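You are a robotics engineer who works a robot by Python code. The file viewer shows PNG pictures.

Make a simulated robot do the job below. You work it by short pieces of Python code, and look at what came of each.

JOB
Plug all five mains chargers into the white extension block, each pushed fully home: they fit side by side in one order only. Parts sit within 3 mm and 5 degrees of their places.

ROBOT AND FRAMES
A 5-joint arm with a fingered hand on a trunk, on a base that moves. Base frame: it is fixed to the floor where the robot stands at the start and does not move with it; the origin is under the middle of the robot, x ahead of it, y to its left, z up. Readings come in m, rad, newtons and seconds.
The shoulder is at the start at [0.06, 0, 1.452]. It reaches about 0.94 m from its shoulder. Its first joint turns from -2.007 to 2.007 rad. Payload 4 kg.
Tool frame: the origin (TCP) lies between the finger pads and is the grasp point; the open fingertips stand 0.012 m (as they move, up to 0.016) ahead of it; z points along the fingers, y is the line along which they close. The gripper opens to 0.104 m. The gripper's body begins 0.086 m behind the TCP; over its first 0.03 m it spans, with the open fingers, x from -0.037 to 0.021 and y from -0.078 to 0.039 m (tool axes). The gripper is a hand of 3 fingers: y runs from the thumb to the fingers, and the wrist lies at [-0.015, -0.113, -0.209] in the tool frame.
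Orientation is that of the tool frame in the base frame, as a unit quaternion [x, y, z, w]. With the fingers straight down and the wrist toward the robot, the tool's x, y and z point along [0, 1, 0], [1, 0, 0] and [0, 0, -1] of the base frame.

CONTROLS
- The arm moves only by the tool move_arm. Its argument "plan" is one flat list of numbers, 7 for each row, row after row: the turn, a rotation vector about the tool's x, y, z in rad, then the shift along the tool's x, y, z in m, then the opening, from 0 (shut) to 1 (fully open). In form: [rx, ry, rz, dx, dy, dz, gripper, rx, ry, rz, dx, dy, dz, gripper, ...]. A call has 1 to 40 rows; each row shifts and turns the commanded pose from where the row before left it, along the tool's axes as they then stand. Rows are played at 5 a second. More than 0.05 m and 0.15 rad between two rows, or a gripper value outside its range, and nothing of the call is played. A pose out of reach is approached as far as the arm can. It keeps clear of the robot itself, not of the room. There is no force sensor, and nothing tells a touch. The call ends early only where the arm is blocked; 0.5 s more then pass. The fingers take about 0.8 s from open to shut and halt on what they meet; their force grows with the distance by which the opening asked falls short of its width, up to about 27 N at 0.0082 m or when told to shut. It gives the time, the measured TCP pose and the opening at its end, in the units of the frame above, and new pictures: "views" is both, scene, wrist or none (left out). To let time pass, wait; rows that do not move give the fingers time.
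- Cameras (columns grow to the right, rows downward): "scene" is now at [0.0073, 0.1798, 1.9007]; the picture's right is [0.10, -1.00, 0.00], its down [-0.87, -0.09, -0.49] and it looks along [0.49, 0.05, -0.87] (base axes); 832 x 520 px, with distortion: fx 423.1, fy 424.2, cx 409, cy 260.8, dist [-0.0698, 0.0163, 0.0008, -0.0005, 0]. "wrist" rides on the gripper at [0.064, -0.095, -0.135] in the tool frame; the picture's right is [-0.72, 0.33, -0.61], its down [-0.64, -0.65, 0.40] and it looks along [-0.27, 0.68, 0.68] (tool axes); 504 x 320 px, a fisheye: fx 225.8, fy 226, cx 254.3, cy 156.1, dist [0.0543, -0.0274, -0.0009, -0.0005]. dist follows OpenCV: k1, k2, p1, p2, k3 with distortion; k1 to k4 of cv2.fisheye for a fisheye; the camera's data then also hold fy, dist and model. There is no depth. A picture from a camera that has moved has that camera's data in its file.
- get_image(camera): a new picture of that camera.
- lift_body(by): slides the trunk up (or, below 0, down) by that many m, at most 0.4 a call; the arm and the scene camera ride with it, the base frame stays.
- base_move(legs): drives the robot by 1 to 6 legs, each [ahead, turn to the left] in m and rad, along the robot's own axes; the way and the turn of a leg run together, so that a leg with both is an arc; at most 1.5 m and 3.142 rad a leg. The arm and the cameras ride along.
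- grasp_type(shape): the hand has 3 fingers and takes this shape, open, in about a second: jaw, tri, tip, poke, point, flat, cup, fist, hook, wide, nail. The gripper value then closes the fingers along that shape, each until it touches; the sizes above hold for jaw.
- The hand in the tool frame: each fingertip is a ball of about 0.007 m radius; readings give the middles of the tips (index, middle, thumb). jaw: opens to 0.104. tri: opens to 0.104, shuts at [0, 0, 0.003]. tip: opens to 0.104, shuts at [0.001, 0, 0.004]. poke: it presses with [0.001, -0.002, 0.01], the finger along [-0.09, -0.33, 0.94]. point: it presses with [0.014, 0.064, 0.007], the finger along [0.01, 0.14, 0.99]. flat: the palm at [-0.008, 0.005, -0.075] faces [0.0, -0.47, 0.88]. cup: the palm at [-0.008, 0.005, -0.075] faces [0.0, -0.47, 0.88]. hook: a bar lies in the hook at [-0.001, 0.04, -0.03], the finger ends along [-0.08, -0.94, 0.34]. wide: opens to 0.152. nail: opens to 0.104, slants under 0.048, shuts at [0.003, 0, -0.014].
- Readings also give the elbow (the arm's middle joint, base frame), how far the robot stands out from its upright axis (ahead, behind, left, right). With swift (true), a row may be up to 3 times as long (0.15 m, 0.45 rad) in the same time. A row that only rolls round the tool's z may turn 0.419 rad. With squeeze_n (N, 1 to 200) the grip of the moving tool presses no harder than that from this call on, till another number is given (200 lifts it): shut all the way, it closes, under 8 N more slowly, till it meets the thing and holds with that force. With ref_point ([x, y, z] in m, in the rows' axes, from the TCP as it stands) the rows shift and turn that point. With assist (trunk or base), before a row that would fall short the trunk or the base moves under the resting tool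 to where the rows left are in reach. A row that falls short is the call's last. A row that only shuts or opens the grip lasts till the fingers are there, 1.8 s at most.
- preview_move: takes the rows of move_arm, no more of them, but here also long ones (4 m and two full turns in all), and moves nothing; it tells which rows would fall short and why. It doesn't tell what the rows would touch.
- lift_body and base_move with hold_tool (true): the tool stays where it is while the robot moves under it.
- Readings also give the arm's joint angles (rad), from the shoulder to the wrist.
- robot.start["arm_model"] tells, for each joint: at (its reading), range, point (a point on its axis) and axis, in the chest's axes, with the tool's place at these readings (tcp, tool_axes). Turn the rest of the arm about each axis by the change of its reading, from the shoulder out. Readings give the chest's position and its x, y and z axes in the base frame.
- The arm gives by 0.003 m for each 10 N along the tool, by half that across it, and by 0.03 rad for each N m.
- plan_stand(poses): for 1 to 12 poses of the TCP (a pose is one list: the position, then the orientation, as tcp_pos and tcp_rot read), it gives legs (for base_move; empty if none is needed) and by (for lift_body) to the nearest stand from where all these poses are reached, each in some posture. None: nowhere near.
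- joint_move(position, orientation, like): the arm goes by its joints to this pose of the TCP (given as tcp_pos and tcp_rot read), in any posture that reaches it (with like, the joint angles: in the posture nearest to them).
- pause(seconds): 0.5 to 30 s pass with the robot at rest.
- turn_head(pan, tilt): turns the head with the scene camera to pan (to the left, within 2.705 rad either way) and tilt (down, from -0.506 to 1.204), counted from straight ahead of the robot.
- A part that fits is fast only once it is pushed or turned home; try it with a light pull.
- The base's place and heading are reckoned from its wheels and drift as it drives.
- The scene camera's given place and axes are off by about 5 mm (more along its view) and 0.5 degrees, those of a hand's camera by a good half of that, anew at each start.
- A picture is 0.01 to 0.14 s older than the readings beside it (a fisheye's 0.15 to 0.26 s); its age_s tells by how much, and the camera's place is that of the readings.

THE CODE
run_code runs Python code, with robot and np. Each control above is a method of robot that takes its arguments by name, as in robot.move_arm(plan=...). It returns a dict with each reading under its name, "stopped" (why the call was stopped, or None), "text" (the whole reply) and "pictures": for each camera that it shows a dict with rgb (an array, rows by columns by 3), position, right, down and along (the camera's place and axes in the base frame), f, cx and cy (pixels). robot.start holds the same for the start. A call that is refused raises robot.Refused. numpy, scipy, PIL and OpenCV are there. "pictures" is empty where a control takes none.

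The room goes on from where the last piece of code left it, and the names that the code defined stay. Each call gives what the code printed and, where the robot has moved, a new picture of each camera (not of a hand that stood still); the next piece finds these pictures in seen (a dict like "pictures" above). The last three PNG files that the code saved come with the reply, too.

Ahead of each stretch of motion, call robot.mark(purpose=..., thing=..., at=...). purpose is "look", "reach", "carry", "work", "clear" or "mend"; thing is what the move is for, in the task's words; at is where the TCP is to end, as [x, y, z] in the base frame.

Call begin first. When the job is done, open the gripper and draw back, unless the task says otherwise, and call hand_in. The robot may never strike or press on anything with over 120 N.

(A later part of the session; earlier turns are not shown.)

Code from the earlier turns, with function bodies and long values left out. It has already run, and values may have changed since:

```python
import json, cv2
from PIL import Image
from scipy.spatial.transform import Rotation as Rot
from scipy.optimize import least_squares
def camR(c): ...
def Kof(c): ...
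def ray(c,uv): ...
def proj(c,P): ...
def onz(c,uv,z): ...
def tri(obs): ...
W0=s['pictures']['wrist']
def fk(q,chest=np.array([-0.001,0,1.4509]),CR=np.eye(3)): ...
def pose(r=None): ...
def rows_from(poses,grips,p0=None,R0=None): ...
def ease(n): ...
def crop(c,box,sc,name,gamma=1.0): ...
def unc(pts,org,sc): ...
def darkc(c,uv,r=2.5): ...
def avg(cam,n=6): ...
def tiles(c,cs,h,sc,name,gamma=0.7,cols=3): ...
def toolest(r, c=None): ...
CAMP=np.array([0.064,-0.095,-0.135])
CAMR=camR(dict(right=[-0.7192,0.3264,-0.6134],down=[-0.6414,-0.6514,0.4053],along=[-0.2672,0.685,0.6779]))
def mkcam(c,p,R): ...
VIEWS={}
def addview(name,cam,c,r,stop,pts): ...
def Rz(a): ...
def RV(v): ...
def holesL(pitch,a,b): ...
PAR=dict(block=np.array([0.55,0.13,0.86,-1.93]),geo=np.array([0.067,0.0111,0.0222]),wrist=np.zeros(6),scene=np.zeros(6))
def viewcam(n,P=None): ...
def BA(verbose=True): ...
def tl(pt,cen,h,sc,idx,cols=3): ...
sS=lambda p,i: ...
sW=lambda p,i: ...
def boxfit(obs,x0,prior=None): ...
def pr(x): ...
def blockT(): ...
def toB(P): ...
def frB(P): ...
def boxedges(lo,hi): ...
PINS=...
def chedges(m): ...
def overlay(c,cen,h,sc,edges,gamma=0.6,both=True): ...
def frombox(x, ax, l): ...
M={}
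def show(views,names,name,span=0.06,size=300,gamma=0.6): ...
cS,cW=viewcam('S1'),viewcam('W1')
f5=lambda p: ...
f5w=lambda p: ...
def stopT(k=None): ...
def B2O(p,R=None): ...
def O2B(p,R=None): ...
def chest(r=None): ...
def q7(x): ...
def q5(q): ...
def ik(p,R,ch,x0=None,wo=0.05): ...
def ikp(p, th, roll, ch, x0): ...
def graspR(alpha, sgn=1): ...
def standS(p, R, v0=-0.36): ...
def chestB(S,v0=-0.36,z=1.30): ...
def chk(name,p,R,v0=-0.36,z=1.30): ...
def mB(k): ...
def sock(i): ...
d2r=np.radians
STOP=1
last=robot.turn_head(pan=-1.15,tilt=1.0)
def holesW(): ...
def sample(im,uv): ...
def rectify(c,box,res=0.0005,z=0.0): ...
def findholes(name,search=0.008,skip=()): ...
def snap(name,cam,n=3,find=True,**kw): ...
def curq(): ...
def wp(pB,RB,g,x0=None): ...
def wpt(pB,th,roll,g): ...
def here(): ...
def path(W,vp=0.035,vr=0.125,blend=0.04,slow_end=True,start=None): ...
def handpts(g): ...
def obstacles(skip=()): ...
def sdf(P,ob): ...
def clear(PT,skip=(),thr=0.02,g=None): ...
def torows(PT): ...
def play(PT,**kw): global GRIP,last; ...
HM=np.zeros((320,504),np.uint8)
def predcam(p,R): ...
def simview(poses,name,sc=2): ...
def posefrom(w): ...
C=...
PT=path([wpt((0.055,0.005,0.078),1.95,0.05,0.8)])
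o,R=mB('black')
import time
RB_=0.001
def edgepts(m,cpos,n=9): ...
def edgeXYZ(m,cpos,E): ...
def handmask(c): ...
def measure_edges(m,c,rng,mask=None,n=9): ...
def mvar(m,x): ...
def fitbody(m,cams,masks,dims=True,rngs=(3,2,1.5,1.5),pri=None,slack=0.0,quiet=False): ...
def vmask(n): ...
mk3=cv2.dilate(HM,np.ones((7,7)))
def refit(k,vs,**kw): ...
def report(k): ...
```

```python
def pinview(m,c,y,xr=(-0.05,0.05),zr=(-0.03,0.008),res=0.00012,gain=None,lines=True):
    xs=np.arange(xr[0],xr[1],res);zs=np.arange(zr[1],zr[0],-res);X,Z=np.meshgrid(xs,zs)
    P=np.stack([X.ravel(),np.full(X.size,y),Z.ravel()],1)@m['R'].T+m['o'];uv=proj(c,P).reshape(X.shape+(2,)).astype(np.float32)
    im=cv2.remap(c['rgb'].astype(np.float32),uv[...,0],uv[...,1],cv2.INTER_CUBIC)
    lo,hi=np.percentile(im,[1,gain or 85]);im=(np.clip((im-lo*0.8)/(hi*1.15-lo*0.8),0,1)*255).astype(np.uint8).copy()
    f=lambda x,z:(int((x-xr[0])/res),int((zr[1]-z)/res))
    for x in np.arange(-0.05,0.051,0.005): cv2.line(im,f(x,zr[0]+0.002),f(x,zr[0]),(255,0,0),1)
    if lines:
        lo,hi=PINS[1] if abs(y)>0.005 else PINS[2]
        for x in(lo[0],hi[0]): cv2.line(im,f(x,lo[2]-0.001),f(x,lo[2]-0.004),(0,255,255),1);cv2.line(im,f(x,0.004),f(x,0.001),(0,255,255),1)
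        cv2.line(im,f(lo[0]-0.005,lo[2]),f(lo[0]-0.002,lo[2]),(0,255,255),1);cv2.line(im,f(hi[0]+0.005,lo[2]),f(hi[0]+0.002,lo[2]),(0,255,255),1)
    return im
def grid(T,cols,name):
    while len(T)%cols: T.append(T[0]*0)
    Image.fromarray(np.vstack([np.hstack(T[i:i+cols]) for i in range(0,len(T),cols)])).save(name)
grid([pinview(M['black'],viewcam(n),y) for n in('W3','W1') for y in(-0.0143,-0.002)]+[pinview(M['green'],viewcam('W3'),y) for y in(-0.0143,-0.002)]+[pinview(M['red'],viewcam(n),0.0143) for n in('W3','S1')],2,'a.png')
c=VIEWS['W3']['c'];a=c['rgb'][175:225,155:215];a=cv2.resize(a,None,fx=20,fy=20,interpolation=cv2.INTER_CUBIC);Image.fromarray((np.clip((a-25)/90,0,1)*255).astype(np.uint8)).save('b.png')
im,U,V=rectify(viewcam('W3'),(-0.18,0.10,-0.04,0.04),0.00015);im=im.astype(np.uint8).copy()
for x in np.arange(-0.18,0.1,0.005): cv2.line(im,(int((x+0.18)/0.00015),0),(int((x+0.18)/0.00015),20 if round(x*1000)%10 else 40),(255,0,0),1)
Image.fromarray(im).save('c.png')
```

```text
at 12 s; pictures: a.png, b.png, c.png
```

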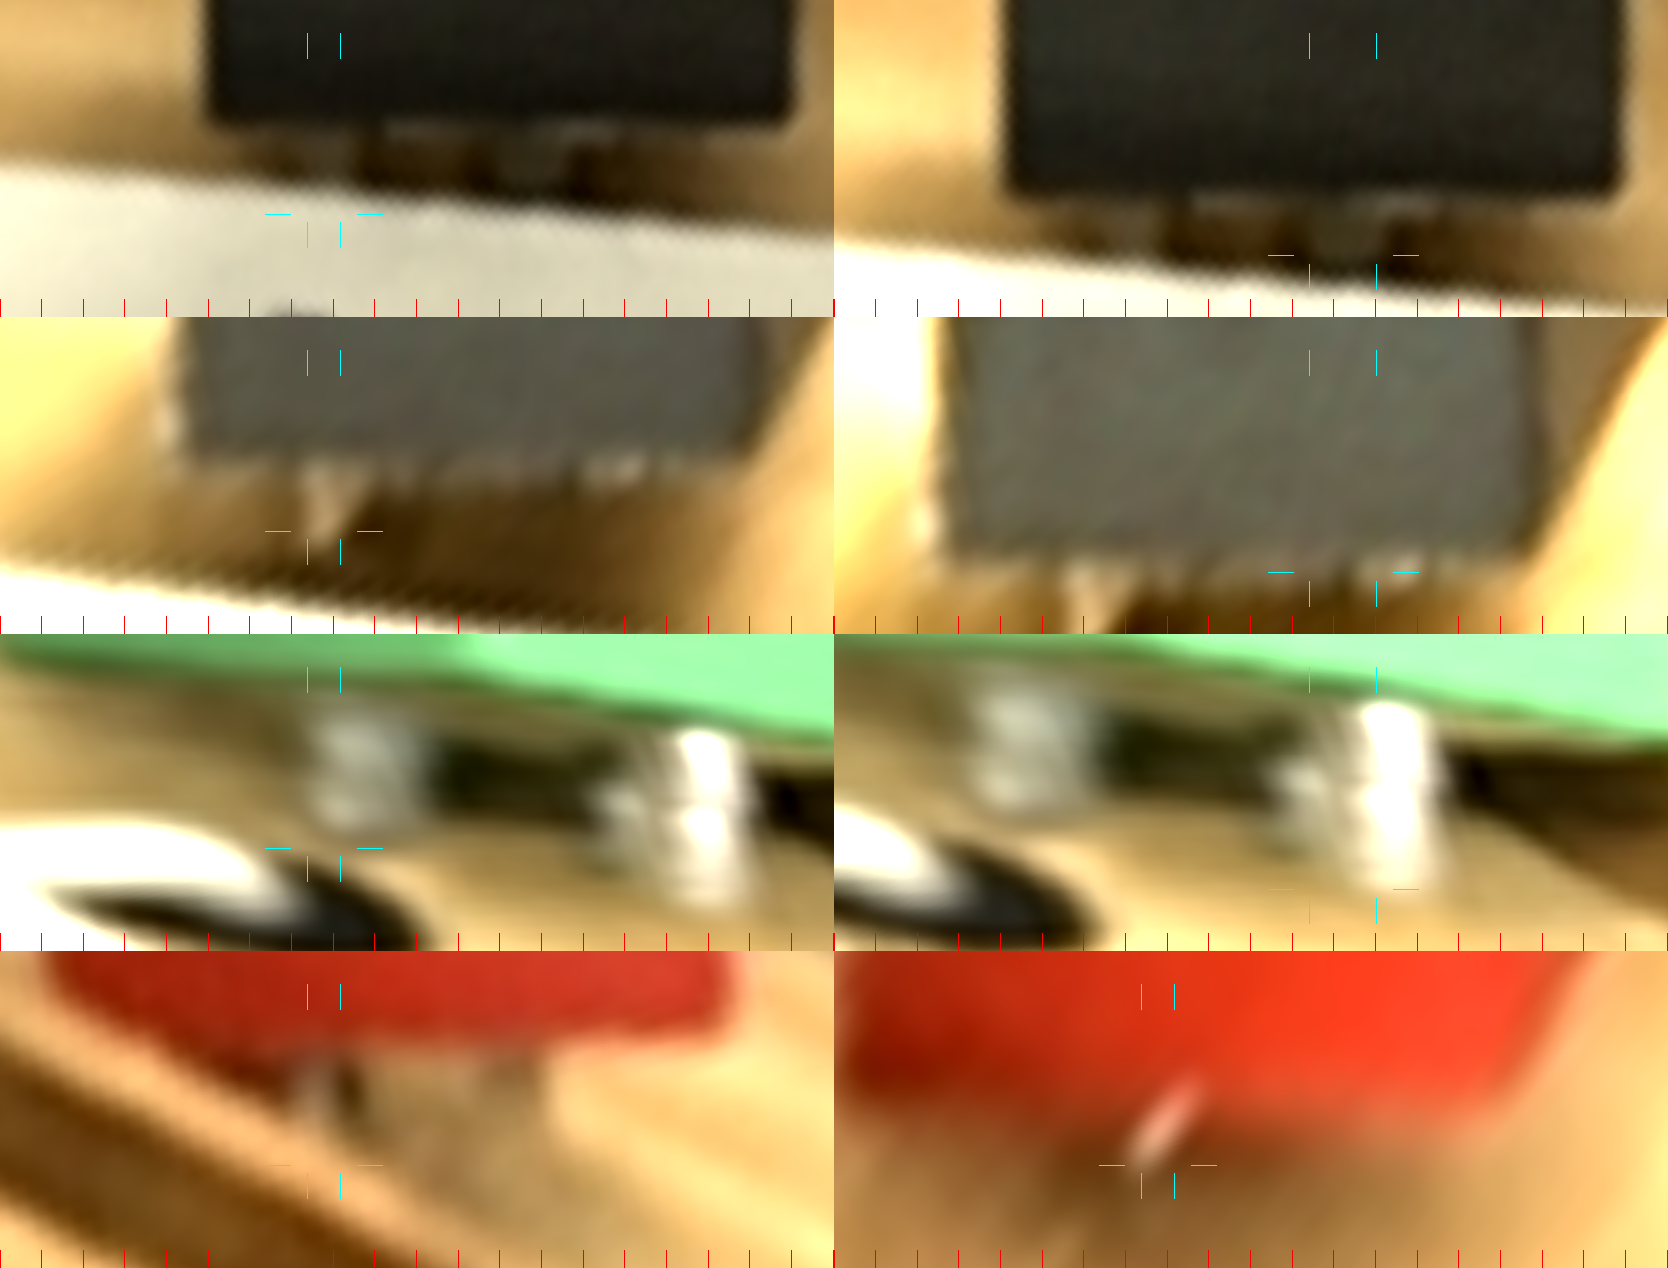

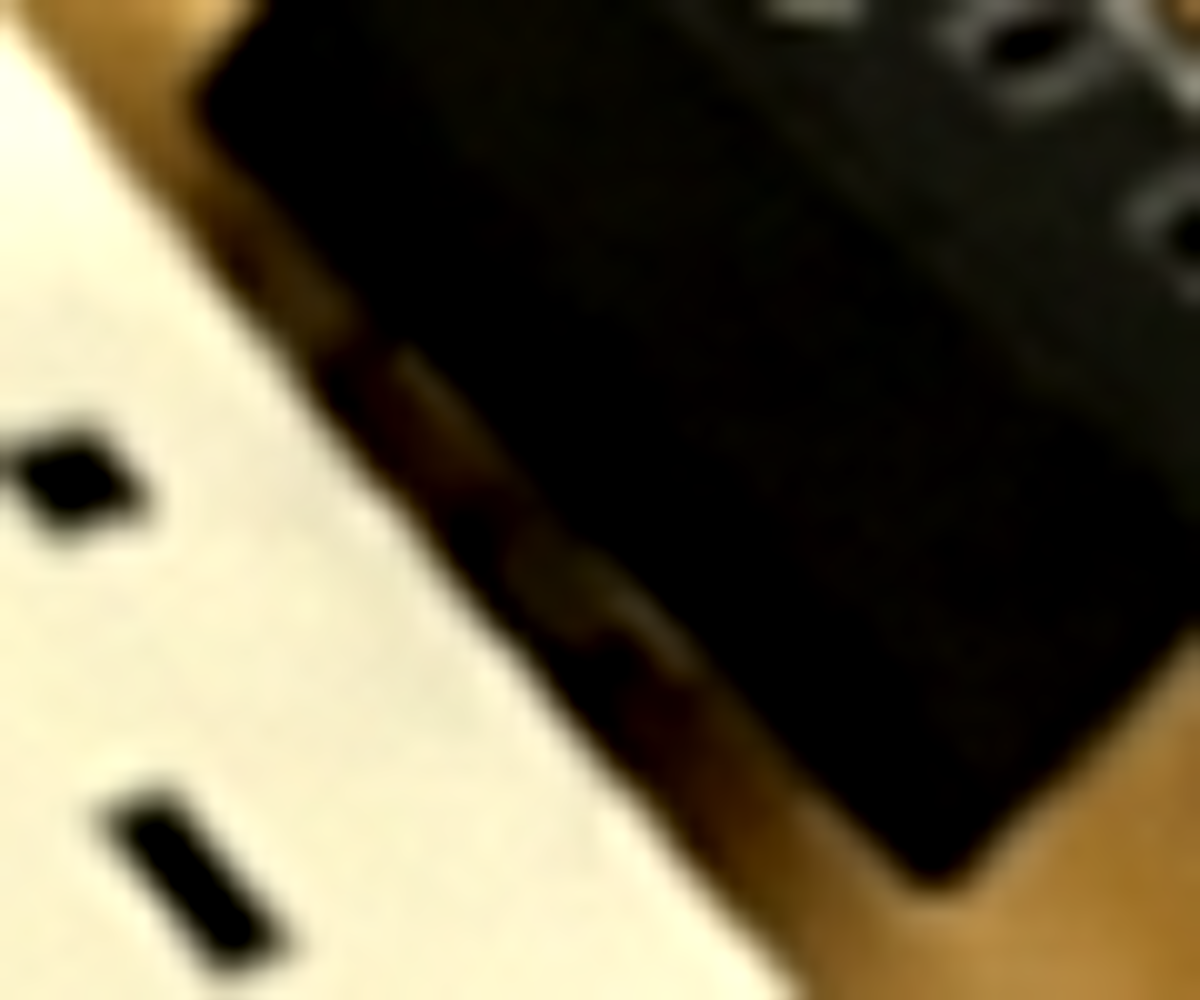

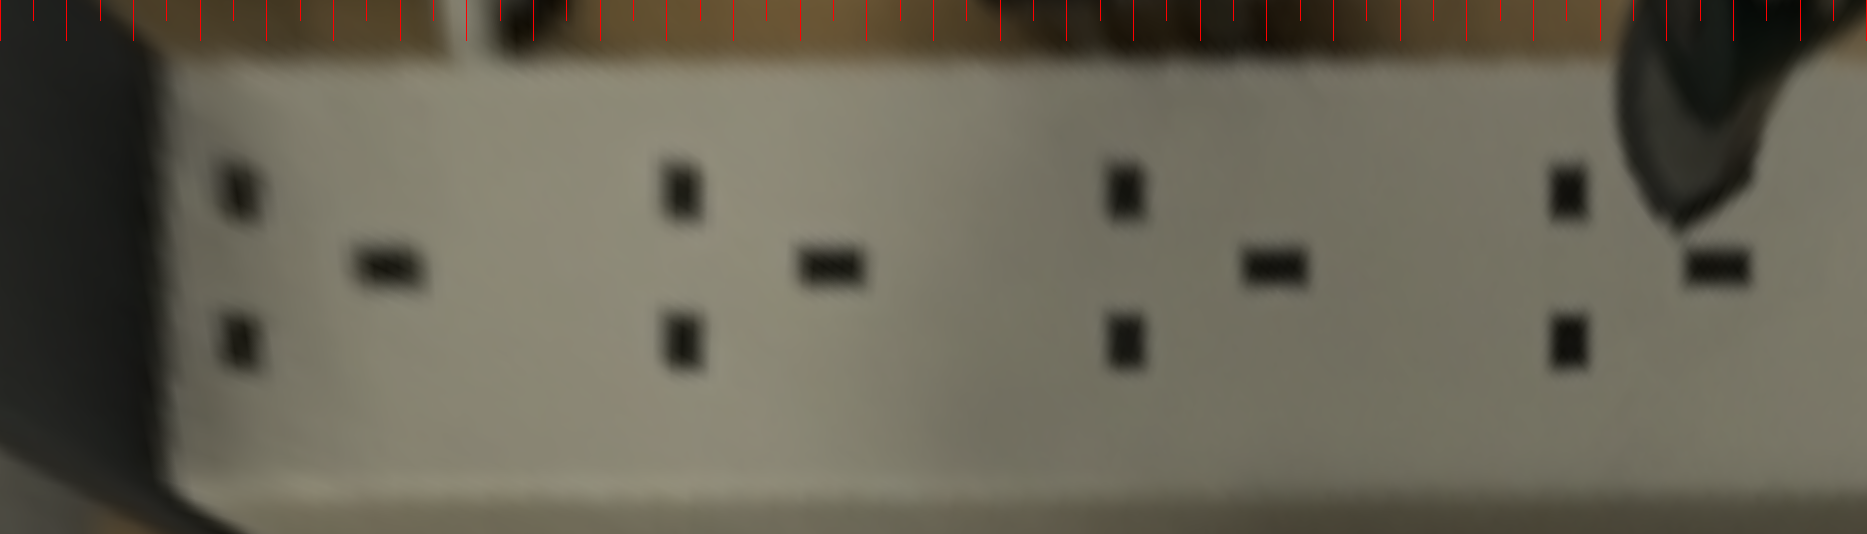

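```python
print(last['fingertips'])
from scipy.optimize import minimize_scalar
def bestalpha(k,g,sg,a0,span=12):
    o,R=mB(k);x0=[None]
    def f(al):
        p,Ro=B2O(o+R@np.array(g),R@graspR(d2r(al),sg));x,e,eo=ik(p,Ro,chest(),x0[0]);x0[0]=x;return np.linalg.norm(eo)+e*20
    so=minimize_scalar(f,bounds=(a0-span,a0+span),method='bounded',options=dict(xatol=0.05));print('  alpha %.1f err %.2f deg'%(so.x,np.degrees(so.fun)));return so.x
gK=np.array([0.004,0,0.023]);al=bestalpha('black',gK,1,20)
o,R=mB('black');pg=o+R@gK;Rg=R@graspR(d2r(al),1)
chk('put',sock(1)+gK,graspR(d2r(al),1))
w1=wp(pg+[0.008,-0.012,0.042],Rg,0.66)
PT=path([w1]);clear(PT,thr=0.03)
play(PT);time.sleep(0.4);print(last['fingertips'])
snap('W4','wrist',4);BA()
crop(VIEWS['W4']['c'],(0,0,504,320),3,'a.png',0.7)
```

```text
[[0.0057, 0.0477, 0.0039], [-0.011, 0.0495, 0.0044], [-0.0002, -0.0492, 0.0032]]
  alpha 18.0 err 0.01 deg
put            S=0.052 q=[ 1.18  0.99  2.36 -0.92  0.5 ] err 0.0mm 0.0deg wrist [-0.05  -0.113  0.217] cam [-0.148 -0.095  0.171]
  wp [-0.01   0.071  0.052] q [ 1.06  1.37  1.78 -0.73  0.49] err 0.0 mm rot(tool) deg [-0.  -0.1  0. ]
  rows 7 max ik err 0.0 mm clear: {'black': (20, 'ftip', 6)}
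  t 13.8 tcpB [-0.0112  0.0724  0.0537] miss mm (tcp, fk) [1.2 0.5 1.3] [ 1.  -1.   0.7] rot deg [-0.   0.   0.2] w 0.0687 q [ 1.065  1.37   1.777 -0.728  0.494] chest z 1.4514
[[0.0057, 0.0397, 0.0041], [-0.0108, 0.0409, 0.0039], [-0.0004, -0.0402, 0.0027]]
W4 off [ 0.     -0.0035] holes ['h0', 'h1', 'h2', 'h3', 'h4', 'h5', 'h6', 'h7', 'h8']
block [ 0.5279  0.1237  0.8866 -1.9313] +- [0.0016 0.0016 0.0016 0.0029]
geo [0.066  0.0111 0.0222] +- [0.0002 0.0001 0.0001]
wrist [ 0.     -0.0004 -0.0033  0.001  -0.0011 -0.0008] +- [0.0013 0.0011 0.0012 0.0025 0.0019 0.0017]
scene [ 0.0006  0.0009 -0.0007 -0.007   0.0051  0.0002] +- [0.0043 0.0044 0.0031 0.004  0.0039 0.003 ]
p_corner [0.4928 0.369  0.8526] +- [0.0031 0.0026 0.0035]
s_1 [-0.0012  0.001   0.0039] +- [0.0011 0.0014 0.0022]
S1 rms 0.08; W1 rms 0.03; W0 rms 0.11; S2 rms 0.03; W2 rms 0.04; W3 rms 0.04; W4 rms 0.03;
at 14 s; pictures: scene, wrist, a.png
```

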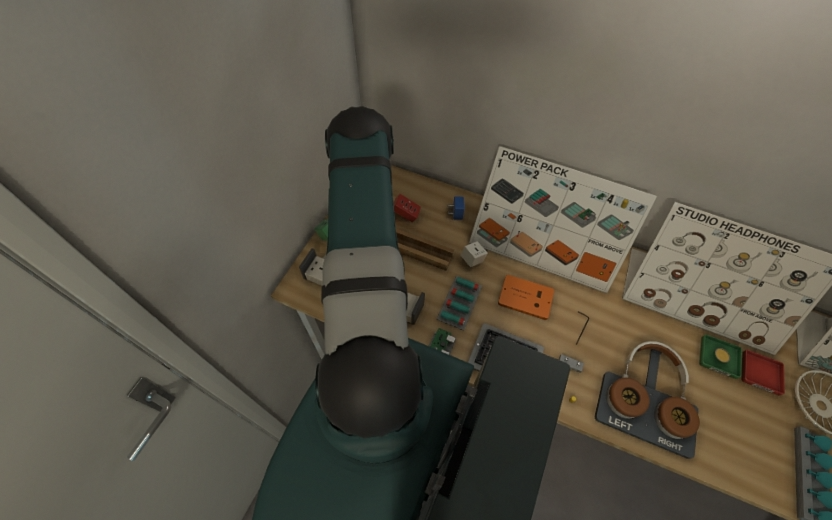

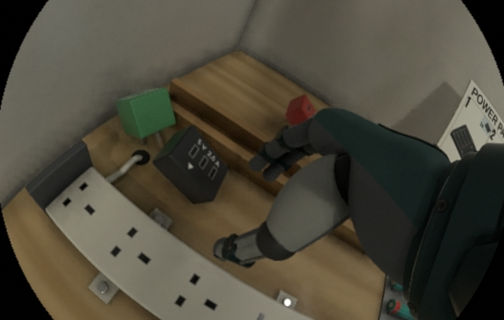

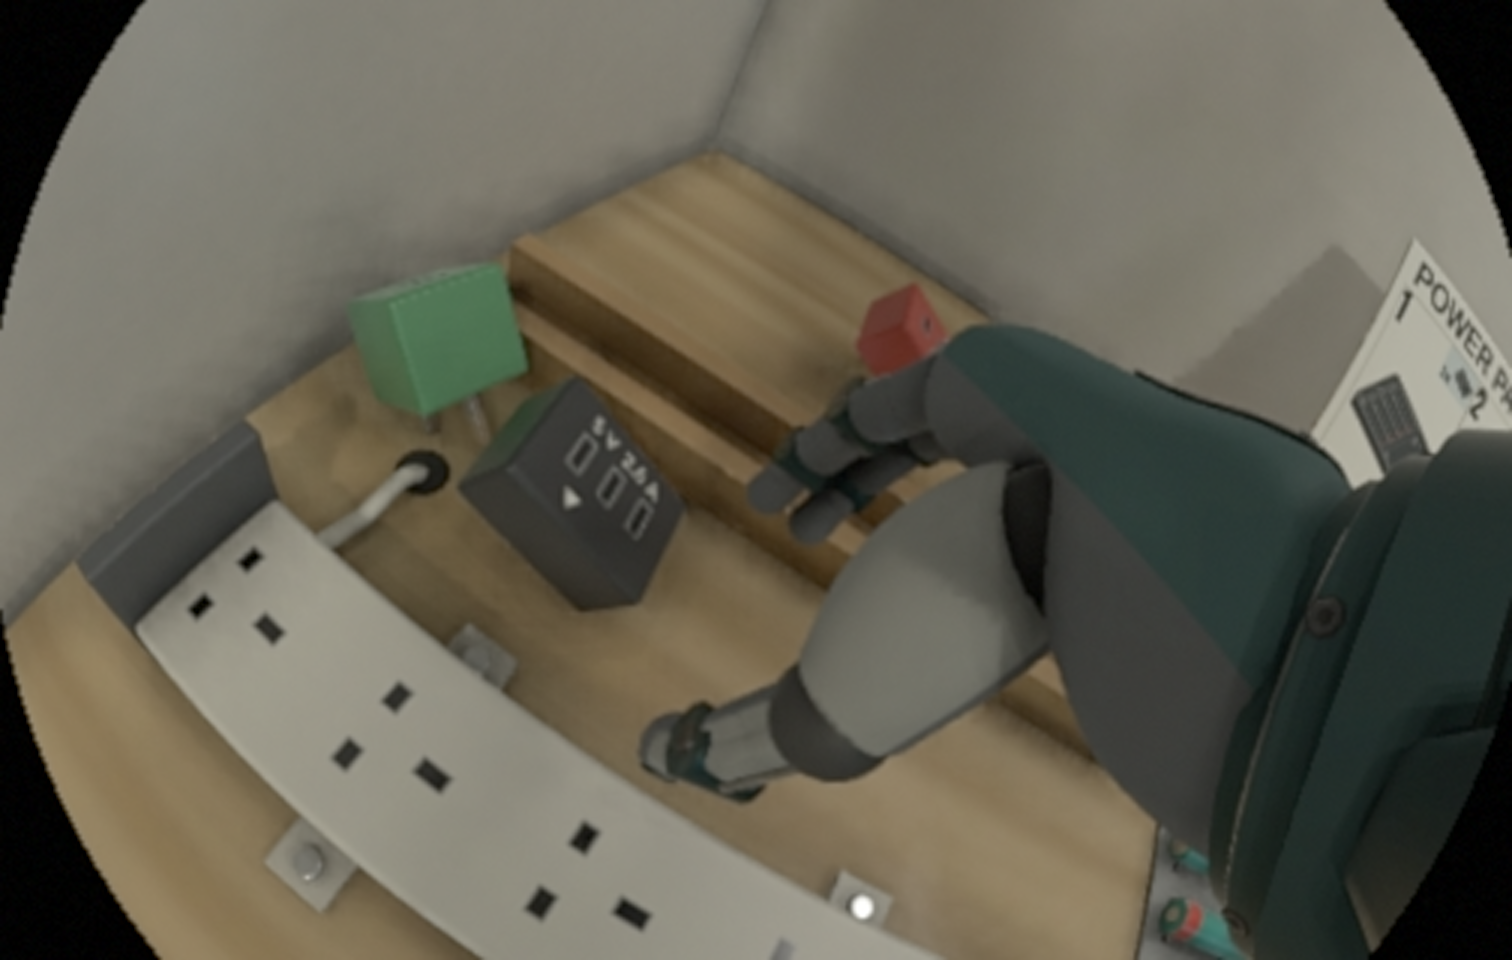

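```python
def shiftM(old):
    o0,R0=old[:3],Rz(old[3]);o,R=blockT()
    for m in M.values(): m['o']=o+R@(R0.T@(m['o']-o0));m['R']=R@R0.T@m['R']
shiftM(np.array([0.5296,0.1238,0.8823,-1.9315]))
def rebundle(v=False):
    old=PAR['block'].copy();BA(v);shiftM(old)
    print('block',PAR['block'],'geo',PAR['geo'],'wrist',PAR['wrist'],'stop',PAR.get('s_%d'%STOP))
def toolcam(c=None):
    m=PAR['wrist'];return mkcam(c or W0,CAMP+CAMR@m[:3],CAMR@RV(m[3:]))
def tipview(n):
    V=VIEWS[n];c=toolcam(V['c']);T=[]
    for t in V['r']['fingertips']:
        t=np.array(t);d=t-c['position'];d/=np.linalg.norm(d);a=np.cross(d,[0,0,1]);a/=np.linalg.norm(a);b=np.cross(d,a)
        th=np.linspace(0,2*np.pi,17);P=t+0.007*(np.cos(th)[:,None]*a+np.sin(th)[:,None]*b)
        T.append(overlay(c,proj(c,t),18,10,[(P[i],P[i+1],1) for i in range(0,16,2)],0.55,both=False))
    return T
grid(tipview('W1')+tipview('W3')+tipview('W4'),3,'a.png')
refit('black',['S1','S2','W1','W3','W4'],slack=0.4);refit('green',['S1','S2','W3','W4'],slack=0.4)
show(['W4'],['green','black'],'b.png',0.055,560)
for n in VIEWS: print(n,PAR['v_'+n])
```

```text
black
  n [39, 37, 66, 44, 11] med res px 0.16 L,w,h [67.8 49.5 31. ] sd mm [0.38 0.64 0.81] deg [0.42 0.38 0.31] dims [0.26 0.29 0.31]
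  o [-0.0223  0.083  -0.0126] l,r 22.0 45.8 Y az 7.0 tilt X -0.2 Y 0.8 zmin body -13.1 pins [-30.1 -30.5 -35.4]
green
  n [77, 81, 45, 45] med res px 0.10 L,w,h [55.  49.3 45.4] sd mm [1.19 0.63 0.45] deg [0.29 0.29 0.26] dims [0.55 0.23 0.25]
  o [-0.1537  0.1216 -0.0145] l,r 34.0 21.0 Y az -14.4 tilt X 38.5 Y -0.1 zmin body -35.7 pins [-36.5 -36.5 -27.8]
S1 [ 0.     -0.0001 -0.     -0.0004  0.0001 -0.0004]
W1 [-0.0002  0.0004  0.0003  0.0005  0.      0.0019]
W0 [ 0.0002 -0.0003 -0.0002  0.0003 -0.0001 -0.0015]
S2 [-0.      0.      0.      0.0003  0.0001  0.0003]
W2 [-0.0002 -0.0003 -0.     -0.0003  0.0003 -0.0011]
W3 [-0.0006  0.0002  0.0009 -0.0005  0.      0.0002]
W4 [ 0.0008  0.0001 -0.0009 -0.0005 -0.0005  0.0003]
at 14 s; pictures: a.png, b.png
```

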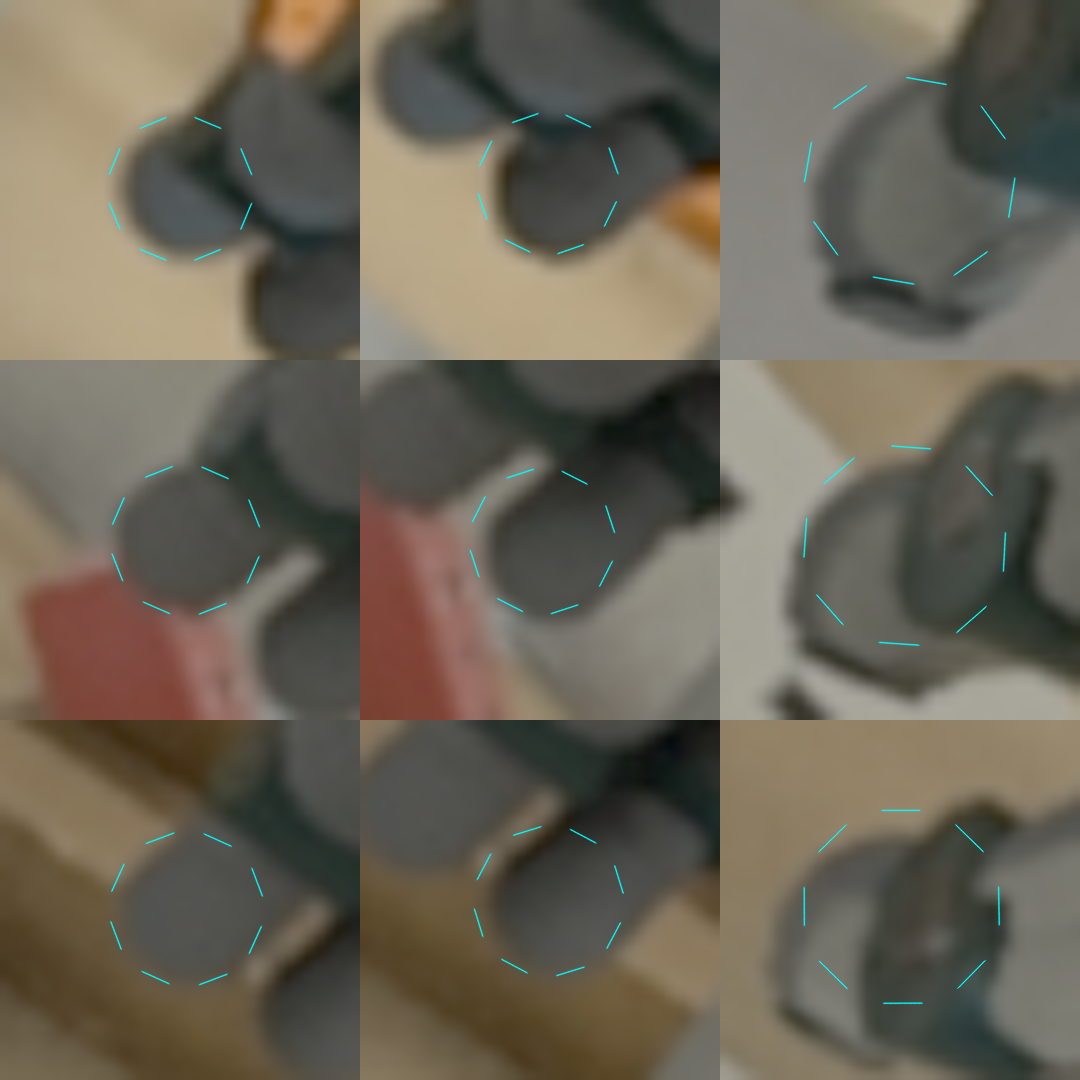

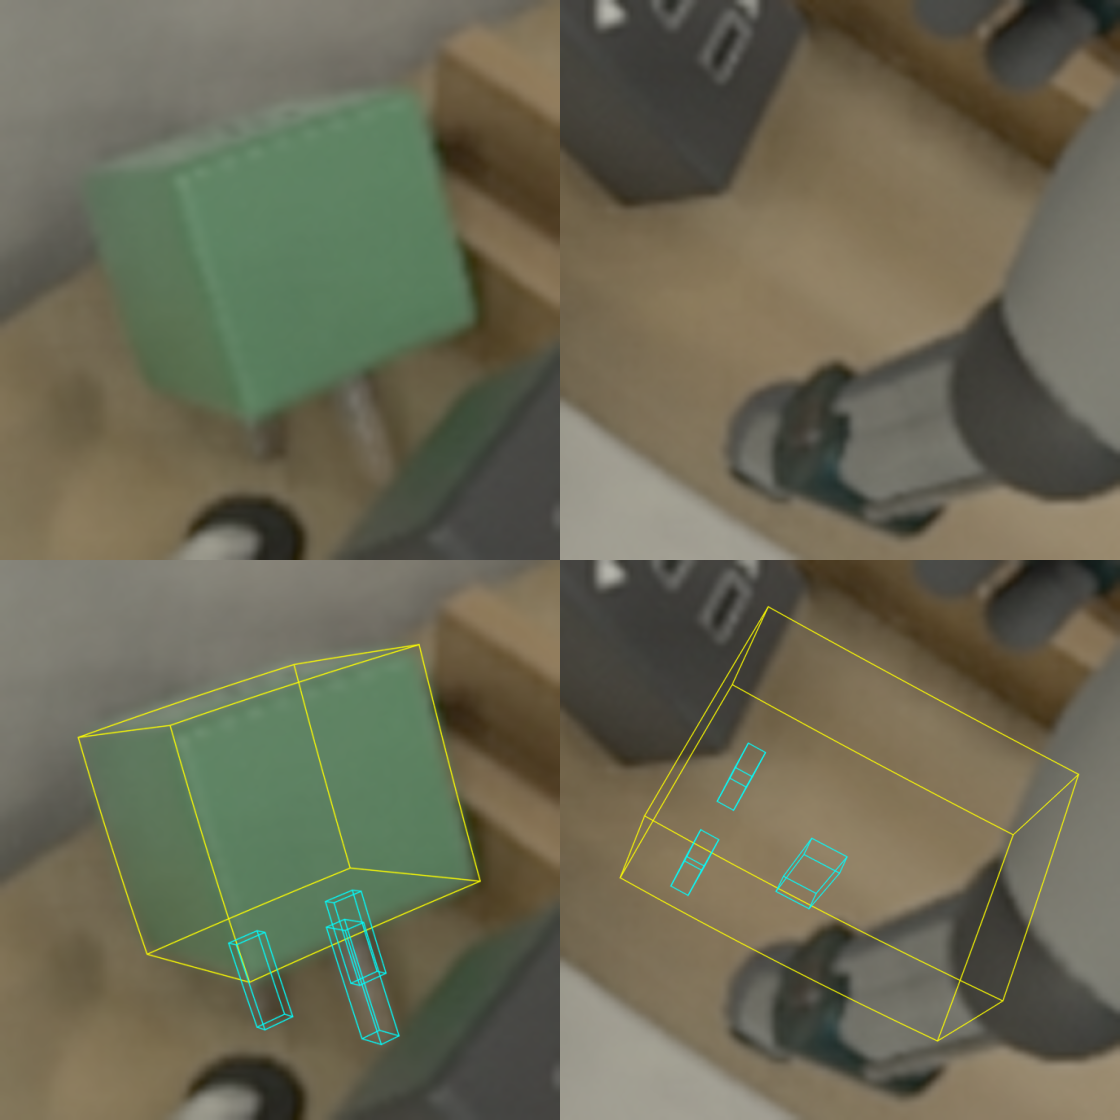

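```python
for a in PT:
    p,R=O2B(a['p'],a['R']);print(p,a['x'].round(2),round(a['g'],2),'thumb',p+R@[0,-0.045,0.003],'mid',p+R@[-0.011,0.045,0.004])
Mblack_old=dict(M['black'])
f3=lambda p: unc(p,(0,0),3)
def posefit(m,c,obs,r0s):
    best=None
    def X(x): return np.array([x[:3]+RV(x[3:])@np.array([m['r'] if s_[0]>0 else -m['l'],s_[1]*m['w']/2,m['h'] if s_[2]>0 else 0]) for s_,_ in obs])
    for R0 in r0s:
        so=least_squares(lambda x:(proj(c,X(x))-np.array([u for _,u in obs])).ravel(),np.r_[m['o'],Rot.from_matrix(R0).as_rotvec()],x_scale=[.01]*3+[.1]*3)
        if best is None or so.cost<best.cost: best=so
    d=dict(m);d['o']=best.x[:3];d['R']=RV(best.x[3:]);print('rms',np.sqrt((best.fun**2).mean()));return d
obs=[((-1,1,1),f3((577,376))),((1,1,1),f3((688,510))),((1,-1,1),f3((638,603))),((-1,-1,1),f3((510,470))),((-1,-1,-1),f3((459,486))),((1,-1,-1),f3((581,611)))]
M['black']=posefit(M['black'],viewcam('W4'),obs,[M['black']['R'],M['black']['R']@RV([0,0.6,0])]);report('black')
refit('black',['W4'],dims=False)
show(['W4'],['green','black'],'b.png',0.065,560)
r=robot.get_image(camera='wrist');crop(r['pictures']['wrist'],(90,70,290,250),6,'a.png',0.7)
```

```text
[0.0473 0.0129 0.0706] [ 1.08  1.54  2.02 -1.57  0.09] 0.79 thumb [ 0.0621 -0.0222  0.0464] mid [0.0406 0.0556 0.0878]
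[0.0356 0.0252 0.0661] [ 1.08  1.49  2.   -1.41  0.17] 0.76 thumb [ 0.0486 -0.0128  0.0456] mid [0.0305 0.0697 0.0786]
[0.0238 0.0375 0.0615] [ 1.08  1.44  1.96 -1.24  0.25] 0.74 thumb [ 0.0349 -0.0029  0.0451] mid [0.0206 0.0833 0.0692]
[0.0119 0.0499 0.057 ] [ 1.07  1.41  1.91 -1.07  0.33] 0.71 thumb [0.0211 0.0074 0.0448] mid [0.0109 0.0963 0.0598]
[0.0001 0.0622 0.0524] [ 1.07  1.38  1.85 -0.9   0.42] 0.68 thumb [0.007  0.0184 0.0446] mid [0.0013 0.1087 0.0503]
[-0.0076  0.0703  0.0494] [ 1.06  1.37  1.8  -0.78  0.47] 0.67 thumb [-0.0023  0.0258  0.0446] mid [-0.0048  0.1164  0.0442]
[-0.0112  0.074   0.0481] [ 1.06  1.37  1.78 -0.73  0.49] 0.66 thumb [-0.0066  0.0293  0.0446] mid [-0.0076  0.1199  0.0414]
rms 0.619218589159325
  o [-0.0986  0.107  -0.0146] l,r 22.0 45.8 Y az 9.7 tilt X -35.6 Y -0.0 zmin body -41.2 pins [-23.7 -23.7 -41.8]
black
  n [74] med res px 0.14 L,w,h [67.8 49.5 31. ] sd mm [0.23 0.3  0.35] deg [0.56 0.4  0.23] dims [0. 0. 0.]
  o [-0.0972  0.1024 -0.0062] l,r 22.0 45.8 Y az 10.5 tilt X -37.9 Y -2.7 zmin body -35.4 pins [-15.2 -14.2 -33.4]
at 14 s; pictures: b.png, a.png
```

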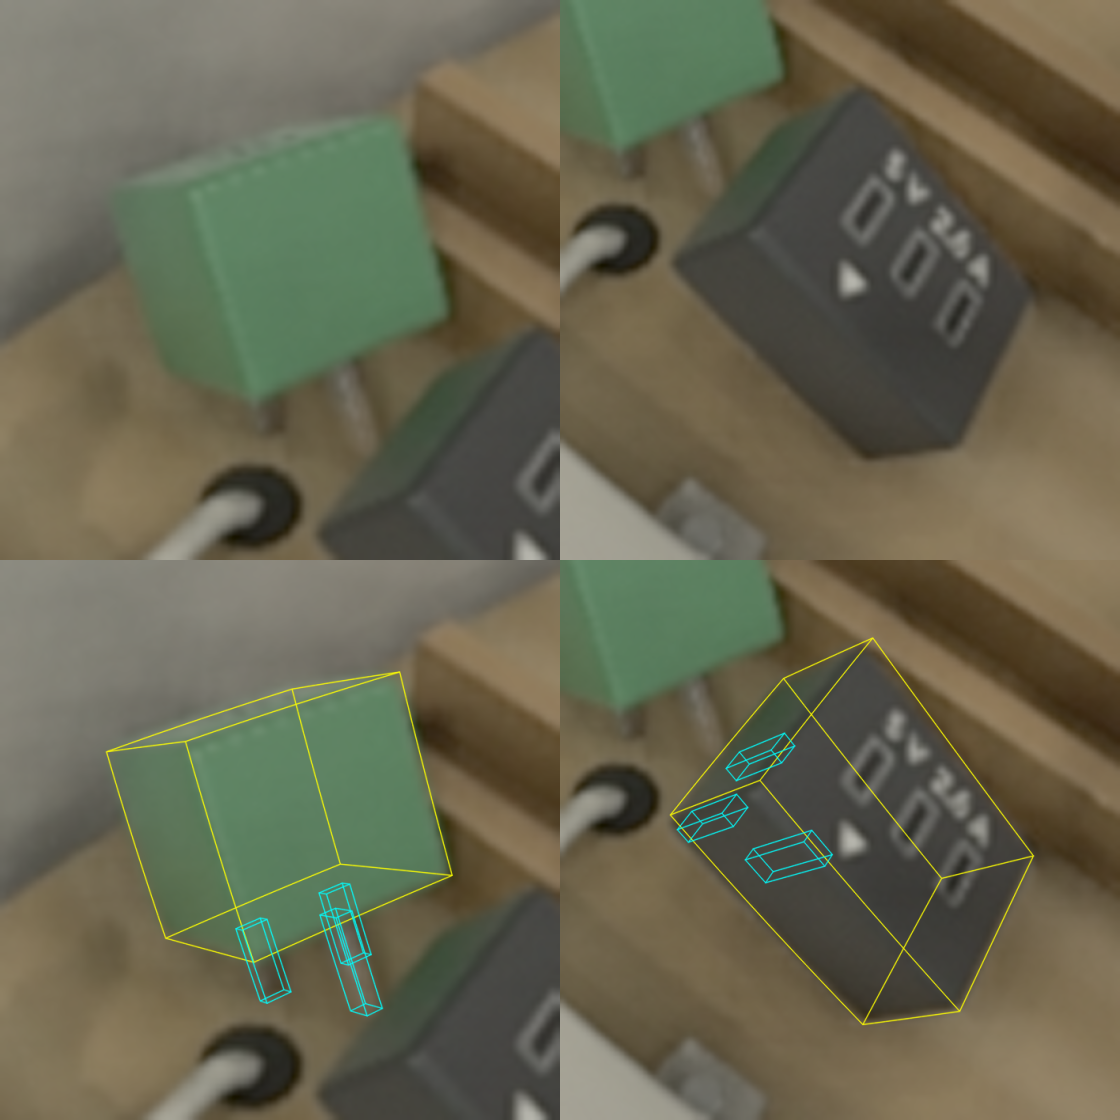

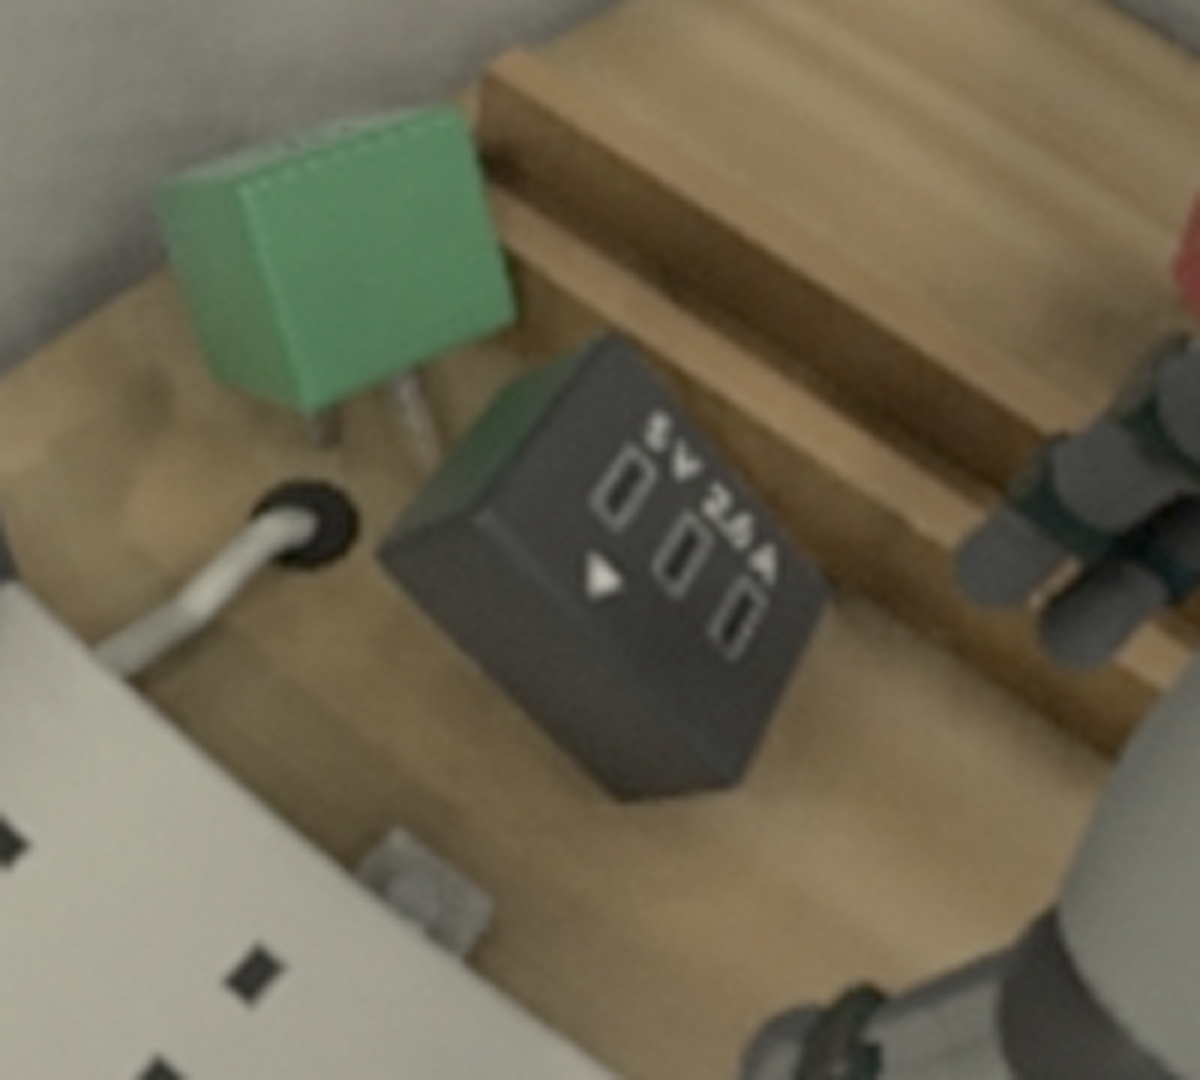

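```python
ZTB=-0.035
def restprior(kind):
    def pr(d):
        o=toB(d['o']);R=blockT()[1].T@d['R'];out=[R[2,1]/0.004]
        if kind=='r': out.append(((o+R@[d['r'],0,0])[2]+0.0003-ZTB)/0.001)
        if kind=='l': out.append(((o+R@[-d['l'],0,0])[2]+0.0003-ZTB)/0.001)
        return out
    return pr
refit('black',['W4'],dims=False,pri=restprior('r'))
c2=viewcam('S2');ch=chest()
for z in(1.45,1.55,1.65): print(z,[(ch[1].T@(onz(c2,p,z)-ch[0])).round(3)[:2] for p in[(497,335),(570,367),(537,519),(445,505)]])
o,R=mB('black');gK=np.array([0.004,0,0.021])
for v0 in(-0.36,-0.33,-0.31):
  for al in(14,16,18):
    chk('pick %d v0 %.2f'%(al,v0),o+R@gK,R@graspR(d2r(al),1),v0,1.22)
for v0 in(-0.36,-0.40,-0.44):
  for al in(14,16,18):
    chk('put %d v0 %.2f'%(al,v0),sock(1)+gK,graspR(d2r(al),1),v0,1.25)
```

```text
black
  n [75] med res px 0.11 L,w,h [67.8 49.5 31. ] sd mm [0.23 0.3  0.35] deg [0.53 0.39 0.23] dims [0. 0. 0.]
  o [-0.0972  0.1024 -0.0063] l,r 22.0 45.8 Y az 10.5 tilt X -37.8 Y -2.7 zmin body -35.5 pins [-15.3 -14.3 -33.5]
1.45 [array([-0.048, -0.104]), array([-0.135, -0.101]), array([-0.142,  0.057]), array([-0.058,  0.081])]
1.55 [array([-0.045, -0.057]), array([-0.112, -0.055]), array([-0.117,  0.069]), array([-0.052,  0.087])]
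1.65 [array([-0.041, -0.01 ]), array([-0.09 , -0.009]), array([-0.093,  0.08 ]), array([-0.046,  0.093])]
pick 14 v0 -0.36 S=0.732 q=[ 0.56  1.79  0.21 -0.07  1.2 ] err 58.7mm 10.6deg wrist [0.109 0.032 0.13 ] cam [0.    0.031 0.146]
pick 16 v0 -0.36 S=0.754 q=[ 0.55  1.78  0.21 -0.07  1.23] err 76.8mm 9.7deg wrist [0.113 0.032 0.124] cam [0.005 0.032 0.143]
pick 18 v0 -0.36 S=0.775 q=[ 0.54  1.78  0.21 -0.07  1.26] err 94.1mm 8.6deg wrist [0.117 0.032 0.118] cam [0.009 0.032 0.141]
pick 14 v0 -0.33 S=0.685 q=[0.56 1.78 0.21 0.03 1.18] err 7.2mm 5.2deg wrist [0.109 0.032 0.13 ] cam [0.    0.031 0.146]
pick 16 v0 -0.33 S=0.705 q=[ 0.55  1.79  0.21 -0.04  1.22] err 22.8mm 7.1deg wrist [0.113 0.032 0.124] cam [0.005 0.032 0.143]
pick 18 v0 -0.33 S=0.725 q=[ 0.54  1.79  0.21 -0.06  1.25] err 38.8mm 6.9deg wrist [0.117 0.032 0.118] cam [0.009 0.032 0.141]
pick 14 v0 -0.31 S=0.653 q=[ 0.56  1.5   0.75 -0.12  1.17] err 0.0mm 0.0deg wrist [0.109 0.032 0.13 ] cam [0.    0.031 0.146]
pick 16 v0 -0.31 S=0.673 q=[ 0.55  1.6   0.55 -0.05  1.2 ] err 0.0mm 0.0deg wrist [0.113 0.032 0.124] cam [0.005 0.032 0.143]
pick 18 v0 -0.31 S=0.691 q=[0.54 1.79 0.21 0.03 1.23] err 3.4mm 2.2deg wrist [0.117 0.032 0.118] cam [0.009 0.032 0.141]
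put 14 v0 -0.36 S=0.016 q=[ 1.26  0.79  2.48 -0.81  0.39] err 0.0mm 0.0deg wrist [-0.063 -0.113  0.22 ] cam [-0.157 -0.095  0.167]
put 16 v0 -0.36 S=0.034 q=[ 1.22  0.79  2.47 -0.82  0.44] err 0.0mm 0.0deg wrist [-0.056 -0.113  0.218] cam [-0.152 -0.095  0.168]
put 18 v0 -0.36 S=0.052 q=[ 1.18  0.8   2.45 -0.82  0.5 ] err 0.0mm 0.0deg wrist [-0.049 -0.113  0.215] cam [-0.147 -0.095  0.169]
put 14 v0 -0.40 S=0.029 q=[ 1.26  0.79  2.36 -0.7   0.39] err 0.0mm 0.0deg wrist [-0.063 -0.113  0.22 ] cam [-0.157 -0.095  0.167]
put 16 v0 -0.40 S=0.049 q=[ 1.22  0.8   2.35 -0.7   0.44] err 0.0mm 0.0deg wrist [-0.056 -0.113  0.218] cam [-0.152 -0.095  0.168]
put 18 v0 -0.40 S=0.068 q=[ 1.18  0.81  2.33 -0.71  0.5 ] err 0.0mm 0.0deg wrist [-0.049 -0.113  0.215] cam [-0.147 -0.095  0.169]
put 14 v0 -0.44 S=0.042 q=[ 1.26  0.81  2.23 -0.59  0.39] err 0.0mm 0.0deg wrist [-0.063 -0.113  0.22 ] cam [-0.157 -0.095  0.167]
put 16 v0 -0.44 S=0.064 q=[ 1.22  0.82  2.22 -0.59  0.44] err 0.0mm 0.0deg wrist [-0.056 -0.113  0.218] cam [-0.152 -0.095  0.168]
put 18 v0 -0.44 S=0.085 q=[ 1.18  0.83  2.2  -0.6   0.5 ] err 0.0mm 0.0deg wrist [-0.049 -0.113  0.215] cam [-0.147 -0.095  0.169]
at 14 s; pictures: none, as the robot has not moved
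```

```python
print(toB(onz(cW,[(335,309),(400,319)],0.0)),toB(onz(c2,[(560,430),(540,519),(790,519),(790,505)],0.0)))
robot.mark(purpose="look",thing="floor behind the robot",at=list(last['tcp_pos']))
last=robot.turn_head(pan=-2.35,tilt=1.2)
c=last['pictures']['scene'];im=c['rgb'].copy()
for cx_ in(0.33,0.52,0.72):
    th=np.linspace(0,2*np.pi,60);P=np.array([B2O([cx_+0.33*np.cos(t),-0.36+(cx_-0.33)*0.158+0.33*np.sin(t),-0.886]) for t in th])
    cv2.polylines(im,[proj(c,P).astype(np.int32)],True,(255,255,0),1)
Image.fromarray(im).save('a.png')
```

```text
[[ 1.9179  0.0875 -0.8866]
 [ 3.5842  0.1665 -0.8866]] [[ 0.82    0.1181 -0.8866]
 [ 0.8309 -0.2446 -0.8866]
 [ 1.7823  0.1459 -0.8866]
 [ 1.7836  0.2004 -0.8866]]
at 16 s; pictures: scene, wrist, a.png
```

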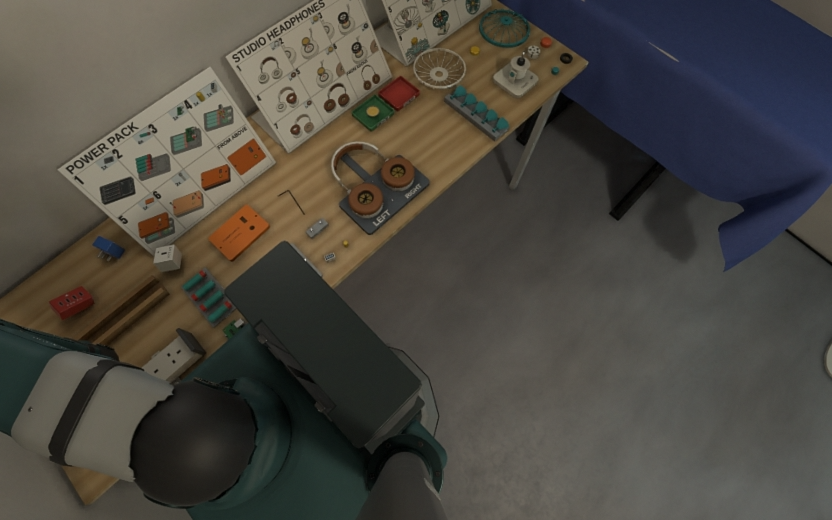

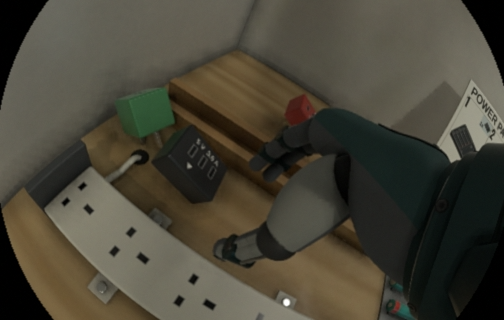

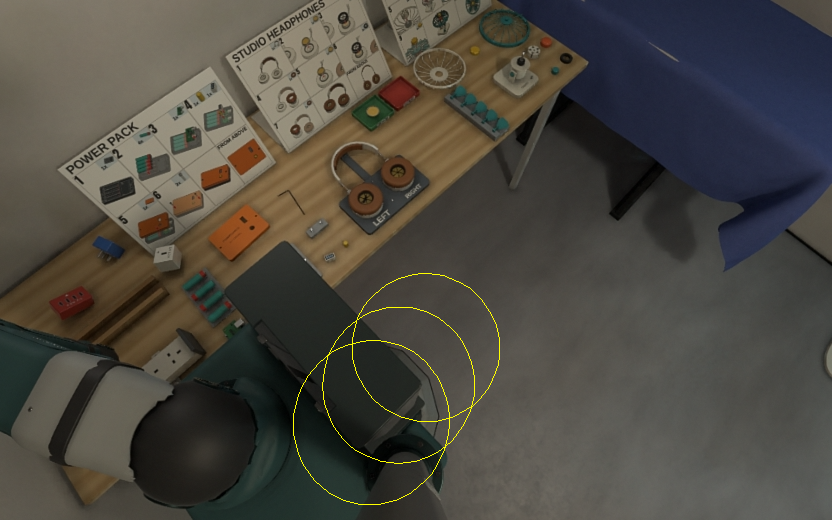

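```python
ch=chest()
for z in(1.45,1.5,1.55): print(z,[(ch[1].T@(onz(c,p,z)-ch[0])).round(3)[:2] for p in[(224,292),(287,240),(421,380),(360,448)]])
o,R=mB('black');robot.mark(purpose="reach",thing="black charger",at=list(B2O(o+R@gK)))
h=here();h[2]+=0.055;PT=path([h]);clear(PT);play(PT)
last=robot.turn_head(pan=-1.05,tilt=0.9)
last=robot.lift_body(by=-0.21,hold_tool=True);print(last['text']);print(O2B(last['tcp_pos']))
```

```text
1.45 [array([-0.049, -0.108]), array([-0.139, -0.108]), array([-0.139,  0.11 ]), array([-0.051,  0.114])]
1.5 [array([-0.055, -0.081]), array([-0.134, -0.081]), array([-0.134,  0.112]), array([-0.057,  0.116])]
1.55 [array([-0.061, -0.054]), array([-0.13 , -0.054]), array([-0.13 ,  0.115]), array([-0.062,  0.118])]
  rows 4 max ik err 0.0 mm clear: {}
  t 16.7 tcpB [-0.0092  0.0752  0.104 ] miss mm (tcp, fk) [-1.8 -0.9 -0. ] [-2.3 -0.3 -0.1] rot deg [ 0.2 -0.1  0. ] w 0.0702 q [ 1.066  1.208  1.915 -0.703  0.492] chest z 1.4514
time: 22.6
tcp_pos: [0.6039, 0.1041, 0.9922]
tcp_rot: [0.778, 0.608, 0.129, -0.092]
gripper_width: 0.0702
shape: jaw
fingertips: [[0.0058, 0.0406, 0.0035], [-0.0108, 0.0409, 0.0039], [0.0003, -0.042, 0.0035]]
joint angles: [1.066, 0.616, 0.0, 2.201, 0.0, -0.398, 0.492]
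elbow: [0.3244, 0.034, 1.5083]
trunk travel left (down, up): [-0.766, 0.224]
robot x, y, heading: [0.0811, -0.0541, 1.205]
stands out: [0.356, 0.286, 0.326, 0.508]
chest position: [0.0788, -0.0547, 1.2527]
chest axes: [[0.3549, 0.9349, 0.0], [-0.9349, 0.3549, 0.0], [0.0, 0.0, 1.0]]
head pan, tilt: [-1.049, 0.901]
[-0.011   0.0753  0.1056]
at 23 s; pictures: scene, wrist
```

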